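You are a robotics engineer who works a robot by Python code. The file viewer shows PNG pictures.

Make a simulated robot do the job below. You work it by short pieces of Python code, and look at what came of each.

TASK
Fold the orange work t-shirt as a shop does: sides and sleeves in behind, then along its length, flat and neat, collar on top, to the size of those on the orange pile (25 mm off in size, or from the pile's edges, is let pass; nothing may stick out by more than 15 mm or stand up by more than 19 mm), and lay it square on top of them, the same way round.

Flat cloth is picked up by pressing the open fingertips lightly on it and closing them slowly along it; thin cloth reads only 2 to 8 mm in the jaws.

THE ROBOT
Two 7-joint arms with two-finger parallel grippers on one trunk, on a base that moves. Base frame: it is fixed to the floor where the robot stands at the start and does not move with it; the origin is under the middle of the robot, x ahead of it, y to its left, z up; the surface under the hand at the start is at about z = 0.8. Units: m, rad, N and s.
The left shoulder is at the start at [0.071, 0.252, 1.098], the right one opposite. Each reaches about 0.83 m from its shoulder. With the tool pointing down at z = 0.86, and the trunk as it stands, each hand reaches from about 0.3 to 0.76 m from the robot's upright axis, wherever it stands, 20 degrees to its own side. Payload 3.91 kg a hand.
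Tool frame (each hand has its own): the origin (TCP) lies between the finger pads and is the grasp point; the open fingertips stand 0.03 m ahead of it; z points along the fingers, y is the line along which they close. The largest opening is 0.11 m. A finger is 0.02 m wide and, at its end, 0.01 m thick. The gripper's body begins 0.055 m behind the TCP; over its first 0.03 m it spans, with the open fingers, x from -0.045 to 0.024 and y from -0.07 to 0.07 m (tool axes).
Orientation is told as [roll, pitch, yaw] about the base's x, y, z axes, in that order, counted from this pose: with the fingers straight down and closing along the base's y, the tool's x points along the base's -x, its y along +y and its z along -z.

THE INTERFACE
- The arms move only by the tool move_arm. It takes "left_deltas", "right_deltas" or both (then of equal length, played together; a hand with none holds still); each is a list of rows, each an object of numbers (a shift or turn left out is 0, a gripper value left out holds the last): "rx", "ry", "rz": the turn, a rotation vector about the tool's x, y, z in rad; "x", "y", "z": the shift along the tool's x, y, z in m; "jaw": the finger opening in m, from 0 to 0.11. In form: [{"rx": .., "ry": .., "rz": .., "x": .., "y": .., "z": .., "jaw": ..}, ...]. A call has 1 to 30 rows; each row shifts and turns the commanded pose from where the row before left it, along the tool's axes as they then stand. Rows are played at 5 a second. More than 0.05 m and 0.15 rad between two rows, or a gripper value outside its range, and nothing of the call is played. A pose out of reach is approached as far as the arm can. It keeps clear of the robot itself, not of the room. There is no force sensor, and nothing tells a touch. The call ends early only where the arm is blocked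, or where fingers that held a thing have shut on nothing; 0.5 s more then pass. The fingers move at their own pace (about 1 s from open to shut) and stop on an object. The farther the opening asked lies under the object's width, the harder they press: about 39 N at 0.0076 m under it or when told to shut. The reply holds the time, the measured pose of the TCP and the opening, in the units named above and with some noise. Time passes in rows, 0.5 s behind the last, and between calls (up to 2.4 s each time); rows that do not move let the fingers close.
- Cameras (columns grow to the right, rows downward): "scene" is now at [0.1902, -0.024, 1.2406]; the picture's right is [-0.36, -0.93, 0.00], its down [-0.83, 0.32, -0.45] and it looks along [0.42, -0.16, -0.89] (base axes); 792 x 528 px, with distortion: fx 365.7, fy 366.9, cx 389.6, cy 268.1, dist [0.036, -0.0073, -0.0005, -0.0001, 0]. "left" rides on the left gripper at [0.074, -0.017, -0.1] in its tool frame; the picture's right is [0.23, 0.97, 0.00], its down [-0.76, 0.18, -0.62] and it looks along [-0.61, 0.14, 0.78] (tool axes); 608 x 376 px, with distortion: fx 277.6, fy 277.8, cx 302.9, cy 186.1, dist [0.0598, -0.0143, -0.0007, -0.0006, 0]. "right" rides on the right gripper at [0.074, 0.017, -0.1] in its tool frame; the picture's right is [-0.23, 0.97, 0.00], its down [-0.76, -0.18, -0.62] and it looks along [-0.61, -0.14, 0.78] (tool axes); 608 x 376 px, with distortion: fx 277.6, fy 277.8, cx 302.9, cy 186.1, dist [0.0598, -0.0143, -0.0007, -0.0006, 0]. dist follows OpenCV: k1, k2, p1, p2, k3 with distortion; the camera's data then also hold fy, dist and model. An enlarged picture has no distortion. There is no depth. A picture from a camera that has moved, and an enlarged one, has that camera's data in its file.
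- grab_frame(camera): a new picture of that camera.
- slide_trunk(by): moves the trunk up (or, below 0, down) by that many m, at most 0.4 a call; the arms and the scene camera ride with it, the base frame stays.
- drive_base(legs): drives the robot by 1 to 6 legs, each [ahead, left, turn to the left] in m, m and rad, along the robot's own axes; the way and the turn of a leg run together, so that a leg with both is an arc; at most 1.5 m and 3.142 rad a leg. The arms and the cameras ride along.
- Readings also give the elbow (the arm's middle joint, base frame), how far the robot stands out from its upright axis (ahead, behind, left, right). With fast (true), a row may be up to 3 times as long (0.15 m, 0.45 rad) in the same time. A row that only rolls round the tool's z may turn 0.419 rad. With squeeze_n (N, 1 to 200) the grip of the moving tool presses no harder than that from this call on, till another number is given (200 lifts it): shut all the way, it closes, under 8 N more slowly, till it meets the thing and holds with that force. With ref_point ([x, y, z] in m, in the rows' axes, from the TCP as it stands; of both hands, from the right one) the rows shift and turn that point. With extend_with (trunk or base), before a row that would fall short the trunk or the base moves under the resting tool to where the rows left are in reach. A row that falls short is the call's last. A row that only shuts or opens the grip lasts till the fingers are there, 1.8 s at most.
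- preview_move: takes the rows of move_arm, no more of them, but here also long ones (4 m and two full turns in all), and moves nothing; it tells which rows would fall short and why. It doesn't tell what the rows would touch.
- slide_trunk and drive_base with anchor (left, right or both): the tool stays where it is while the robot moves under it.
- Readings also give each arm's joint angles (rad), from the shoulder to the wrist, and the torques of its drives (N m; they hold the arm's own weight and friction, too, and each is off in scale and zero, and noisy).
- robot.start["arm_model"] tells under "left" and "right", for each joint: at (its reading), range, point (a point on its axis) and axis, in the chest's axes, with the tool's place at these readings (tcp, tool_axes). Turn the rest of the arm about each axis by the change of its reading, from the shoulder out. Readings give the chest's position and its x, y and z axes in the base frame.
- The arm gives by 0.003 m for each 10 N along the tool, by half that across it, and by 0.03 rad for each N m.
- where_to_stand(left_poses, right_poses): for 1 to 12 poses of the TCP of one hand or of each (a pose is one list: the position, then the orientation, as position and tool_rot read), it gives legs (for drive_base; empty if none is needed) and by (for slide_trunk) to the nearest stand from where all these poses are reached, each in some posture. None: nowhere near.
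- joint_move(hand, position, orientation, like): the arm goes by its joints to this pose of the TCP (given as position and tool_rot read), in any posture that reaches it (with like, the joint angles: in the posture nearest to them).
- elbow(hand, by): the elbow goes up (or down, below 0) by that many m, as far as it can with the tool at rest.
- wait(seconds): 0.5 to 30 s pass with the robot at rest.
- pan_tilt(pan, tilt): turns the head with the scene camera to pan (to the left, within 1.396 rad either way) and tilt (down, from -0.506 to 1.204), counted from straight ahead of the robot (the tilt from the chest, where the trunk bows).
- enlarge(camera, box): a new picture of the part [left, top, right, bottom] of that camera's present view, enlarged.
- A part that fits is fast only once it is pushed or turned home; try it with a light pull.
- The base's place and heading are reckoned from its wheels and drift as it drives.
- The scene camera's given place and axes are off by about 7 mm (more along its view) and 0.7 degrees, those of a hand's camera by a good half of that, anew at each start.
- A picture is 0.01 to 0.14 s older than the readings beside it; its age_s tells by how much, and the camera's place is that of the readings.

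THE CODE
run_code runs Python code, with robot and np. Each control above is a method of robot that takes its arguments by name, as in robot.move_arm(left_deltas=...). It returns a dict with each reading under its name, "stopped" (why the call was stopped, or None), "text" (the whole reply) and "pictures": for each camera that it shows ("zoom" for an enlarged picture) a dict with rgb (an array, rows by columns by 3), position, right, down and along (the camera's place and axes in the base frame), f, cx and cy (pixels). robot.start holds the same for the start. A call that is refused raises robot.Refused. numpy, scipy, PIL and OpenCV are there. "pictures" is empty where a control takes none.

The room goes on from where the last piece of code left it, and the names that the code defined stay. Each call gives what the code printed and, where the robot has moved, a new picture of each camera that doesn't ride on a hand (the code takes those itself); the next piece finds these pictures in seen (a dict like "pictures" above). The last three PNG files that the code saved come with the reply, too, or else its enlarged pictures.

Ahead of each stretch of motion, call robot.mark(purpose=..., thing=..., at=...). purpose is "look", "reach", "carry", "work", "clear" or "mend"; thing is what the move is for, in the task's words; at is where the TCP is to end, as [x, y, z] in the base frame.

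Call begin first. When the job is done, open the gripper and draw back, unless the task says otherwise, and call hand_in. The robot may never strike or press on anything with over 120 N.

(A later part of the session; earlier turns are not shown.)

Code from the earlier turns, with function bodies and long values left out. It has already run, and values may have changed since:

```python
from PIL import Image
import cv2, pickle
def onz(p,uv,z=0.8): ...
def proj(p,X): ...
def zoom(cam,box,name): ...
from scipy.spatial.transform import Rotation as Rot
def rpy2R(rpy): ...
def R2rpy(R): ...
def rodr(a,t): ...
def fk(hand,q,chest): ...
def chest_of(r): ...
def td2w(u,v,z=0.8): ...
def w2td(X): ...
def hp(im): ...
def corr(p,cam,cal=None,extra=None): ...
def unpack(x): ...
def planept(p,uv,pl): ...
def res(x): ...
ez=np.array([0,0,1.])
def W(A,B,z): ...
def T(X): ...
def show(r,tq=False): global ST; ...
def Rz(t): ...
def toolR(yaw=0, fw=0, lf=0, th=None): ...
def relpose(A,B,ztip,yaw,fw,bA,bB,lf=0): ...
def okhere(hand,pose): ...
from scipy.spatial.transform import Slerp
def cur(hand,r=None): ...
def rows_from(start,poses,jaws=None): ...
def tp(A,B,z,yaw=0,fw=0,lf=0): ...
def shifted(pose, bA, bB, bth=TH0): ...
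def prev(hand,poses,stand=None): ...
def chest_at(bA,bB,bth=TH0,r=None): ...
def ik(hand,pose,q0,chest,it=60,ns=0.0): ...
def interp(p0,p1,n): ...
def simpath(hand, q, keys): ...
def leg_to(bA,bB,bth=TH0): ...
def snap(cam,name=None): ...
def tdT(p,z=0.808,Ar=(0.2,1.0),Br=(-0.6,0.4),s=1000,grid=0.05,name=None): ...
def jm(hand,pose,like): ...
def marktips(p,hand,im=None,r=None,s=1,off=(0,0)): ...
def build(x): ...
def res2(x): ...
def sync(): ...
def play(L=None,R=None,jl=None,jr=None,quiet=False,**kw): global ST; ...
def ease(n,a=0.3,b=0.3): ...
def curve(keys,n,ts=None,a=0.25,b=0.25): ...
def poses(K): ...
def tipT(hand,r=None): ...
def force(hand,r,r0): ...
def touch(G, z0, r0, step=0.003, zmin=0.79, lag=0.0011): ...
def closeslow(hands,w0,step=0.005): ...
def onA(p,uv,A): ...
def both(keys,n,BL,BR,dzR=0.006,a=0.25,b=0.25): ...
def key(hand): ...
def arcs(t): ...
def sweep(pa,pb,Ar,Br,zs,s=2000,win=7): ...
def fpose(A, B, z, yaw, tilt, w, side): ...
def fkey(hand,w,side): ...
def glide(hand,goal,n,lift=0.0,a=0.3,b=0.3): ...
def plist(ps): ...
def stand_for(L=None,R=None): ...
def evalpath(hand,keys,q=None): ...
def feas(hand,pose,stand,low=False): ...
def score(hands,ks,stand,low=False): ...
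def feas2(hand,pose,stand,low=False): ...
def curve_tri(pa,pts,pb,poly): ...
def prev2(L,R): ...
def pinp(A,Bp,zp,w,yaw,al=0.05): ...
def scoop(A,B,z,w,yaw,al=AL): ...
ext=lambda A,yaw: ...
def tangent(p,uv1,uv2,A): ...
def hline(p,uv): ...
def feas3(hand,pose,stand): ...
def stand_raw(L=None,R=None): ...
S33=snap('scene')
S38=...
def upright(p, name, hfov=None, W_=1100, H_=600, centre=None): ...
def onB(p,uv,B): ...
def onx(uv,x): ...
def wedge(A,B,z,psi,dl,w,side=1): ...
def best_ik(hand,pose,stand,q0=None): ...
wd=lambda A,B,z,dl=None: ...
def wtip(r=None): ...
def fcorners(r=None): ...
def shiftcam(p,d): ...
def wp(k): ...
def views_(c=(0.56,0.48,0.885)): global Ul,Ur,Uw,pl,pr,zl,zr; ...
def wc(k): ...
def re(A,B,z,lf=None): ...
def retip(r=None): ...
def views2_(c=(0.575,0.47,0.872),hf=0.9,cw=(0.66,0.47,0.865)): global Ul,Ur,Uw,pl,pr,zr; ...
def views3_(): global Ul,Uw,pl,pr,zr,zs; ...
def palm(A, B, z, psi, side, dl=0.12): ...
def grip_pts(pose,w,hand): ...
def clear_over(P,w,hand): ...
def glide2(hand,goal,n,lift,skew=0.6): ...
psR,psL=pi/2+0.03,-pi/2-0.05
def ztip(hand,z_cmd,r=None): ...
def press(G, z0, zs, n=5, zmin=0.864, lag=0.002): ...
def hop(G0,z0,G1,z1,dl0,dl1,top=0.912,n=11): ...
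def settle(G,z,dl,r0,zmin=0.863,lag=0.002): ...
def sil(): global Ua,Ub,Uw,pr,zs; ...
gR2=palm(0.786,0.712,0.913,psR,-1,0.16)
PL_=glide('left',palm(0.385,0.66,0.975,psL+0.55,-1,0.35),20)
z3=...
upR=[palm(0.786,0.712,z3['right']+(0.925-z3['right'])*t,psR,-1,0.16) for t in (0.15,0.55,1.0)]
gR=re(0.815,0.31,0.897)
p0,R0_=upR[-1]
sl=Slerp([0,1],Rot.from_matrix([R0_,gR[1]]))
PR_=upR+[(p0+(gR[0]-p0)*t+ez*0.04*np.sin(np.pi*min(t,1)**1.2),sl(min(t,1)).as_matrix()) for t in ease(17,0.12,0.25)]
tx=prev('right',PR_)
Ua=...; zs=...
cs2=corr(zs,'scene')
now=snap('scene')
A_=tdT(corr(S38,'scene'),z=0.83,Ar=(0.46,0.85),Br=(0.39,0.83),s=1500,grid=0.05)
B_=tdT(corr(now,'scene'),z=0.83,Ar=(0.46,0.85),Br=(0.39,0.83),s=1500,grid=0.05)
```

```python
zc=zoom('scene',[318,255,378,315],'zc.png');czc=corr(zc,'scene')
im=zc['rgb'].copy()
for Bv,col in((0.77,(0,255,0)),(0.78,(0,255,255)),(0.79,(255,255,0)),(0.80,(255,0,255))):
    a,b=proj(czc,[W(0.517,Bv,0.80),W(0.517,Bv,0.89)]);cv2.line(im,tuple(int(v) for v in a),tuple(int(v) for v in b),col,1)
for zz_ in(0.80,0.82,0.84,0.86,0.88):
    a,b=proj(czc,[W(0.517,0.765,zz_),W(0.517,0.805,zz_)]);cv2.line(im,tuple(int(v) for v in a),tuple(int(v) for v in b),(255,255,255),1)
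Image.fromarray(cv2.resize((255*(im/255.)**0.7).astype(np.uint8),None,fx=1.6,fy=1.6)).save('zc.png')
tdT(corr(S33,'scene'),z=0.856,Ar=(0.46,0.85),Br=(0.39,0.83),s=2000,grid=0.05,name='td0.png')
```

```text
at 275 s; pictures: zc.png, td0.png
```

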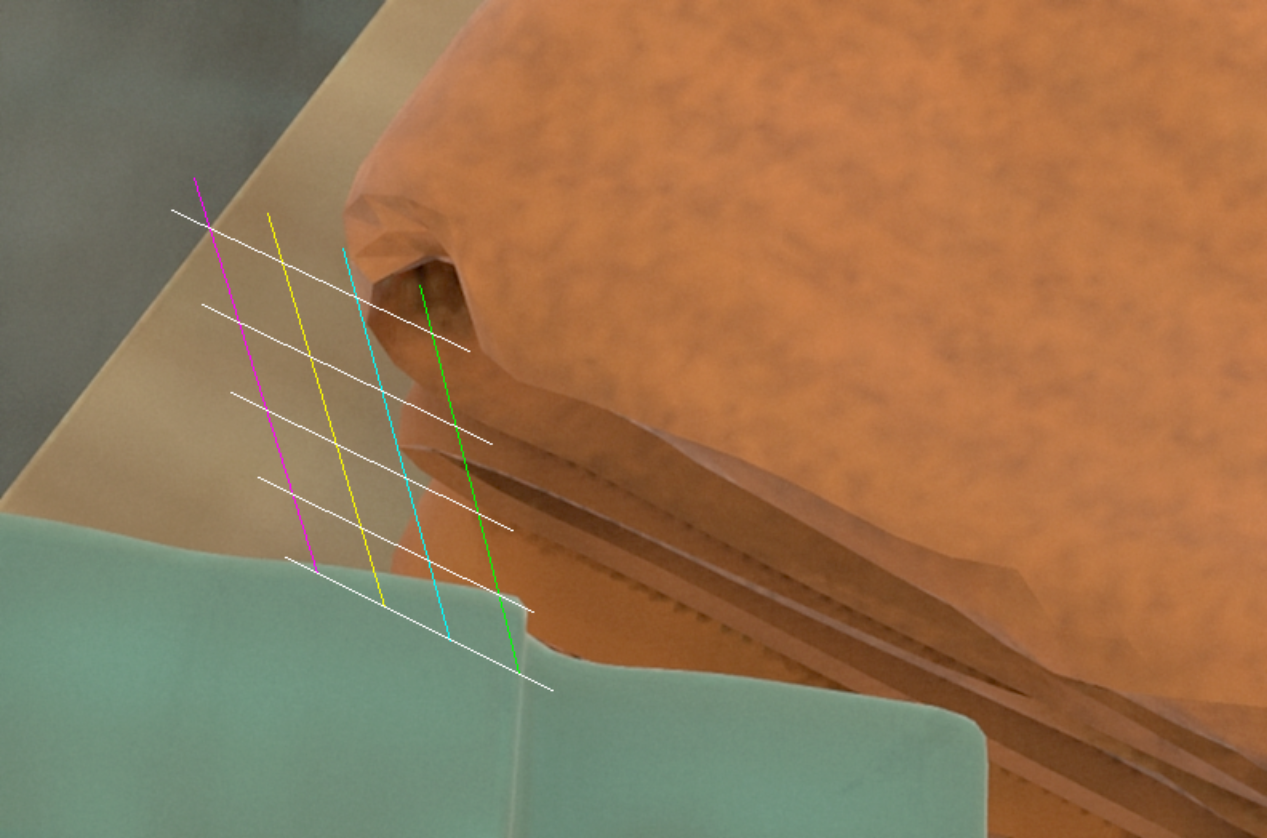

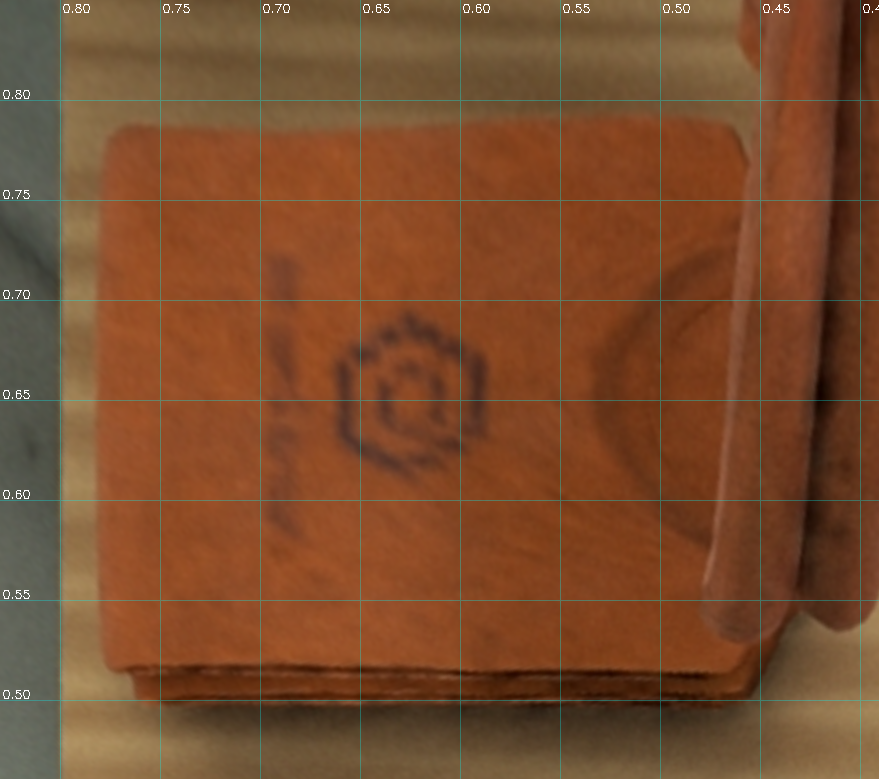

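Request:
hand_in()

```text
Handed in.
```

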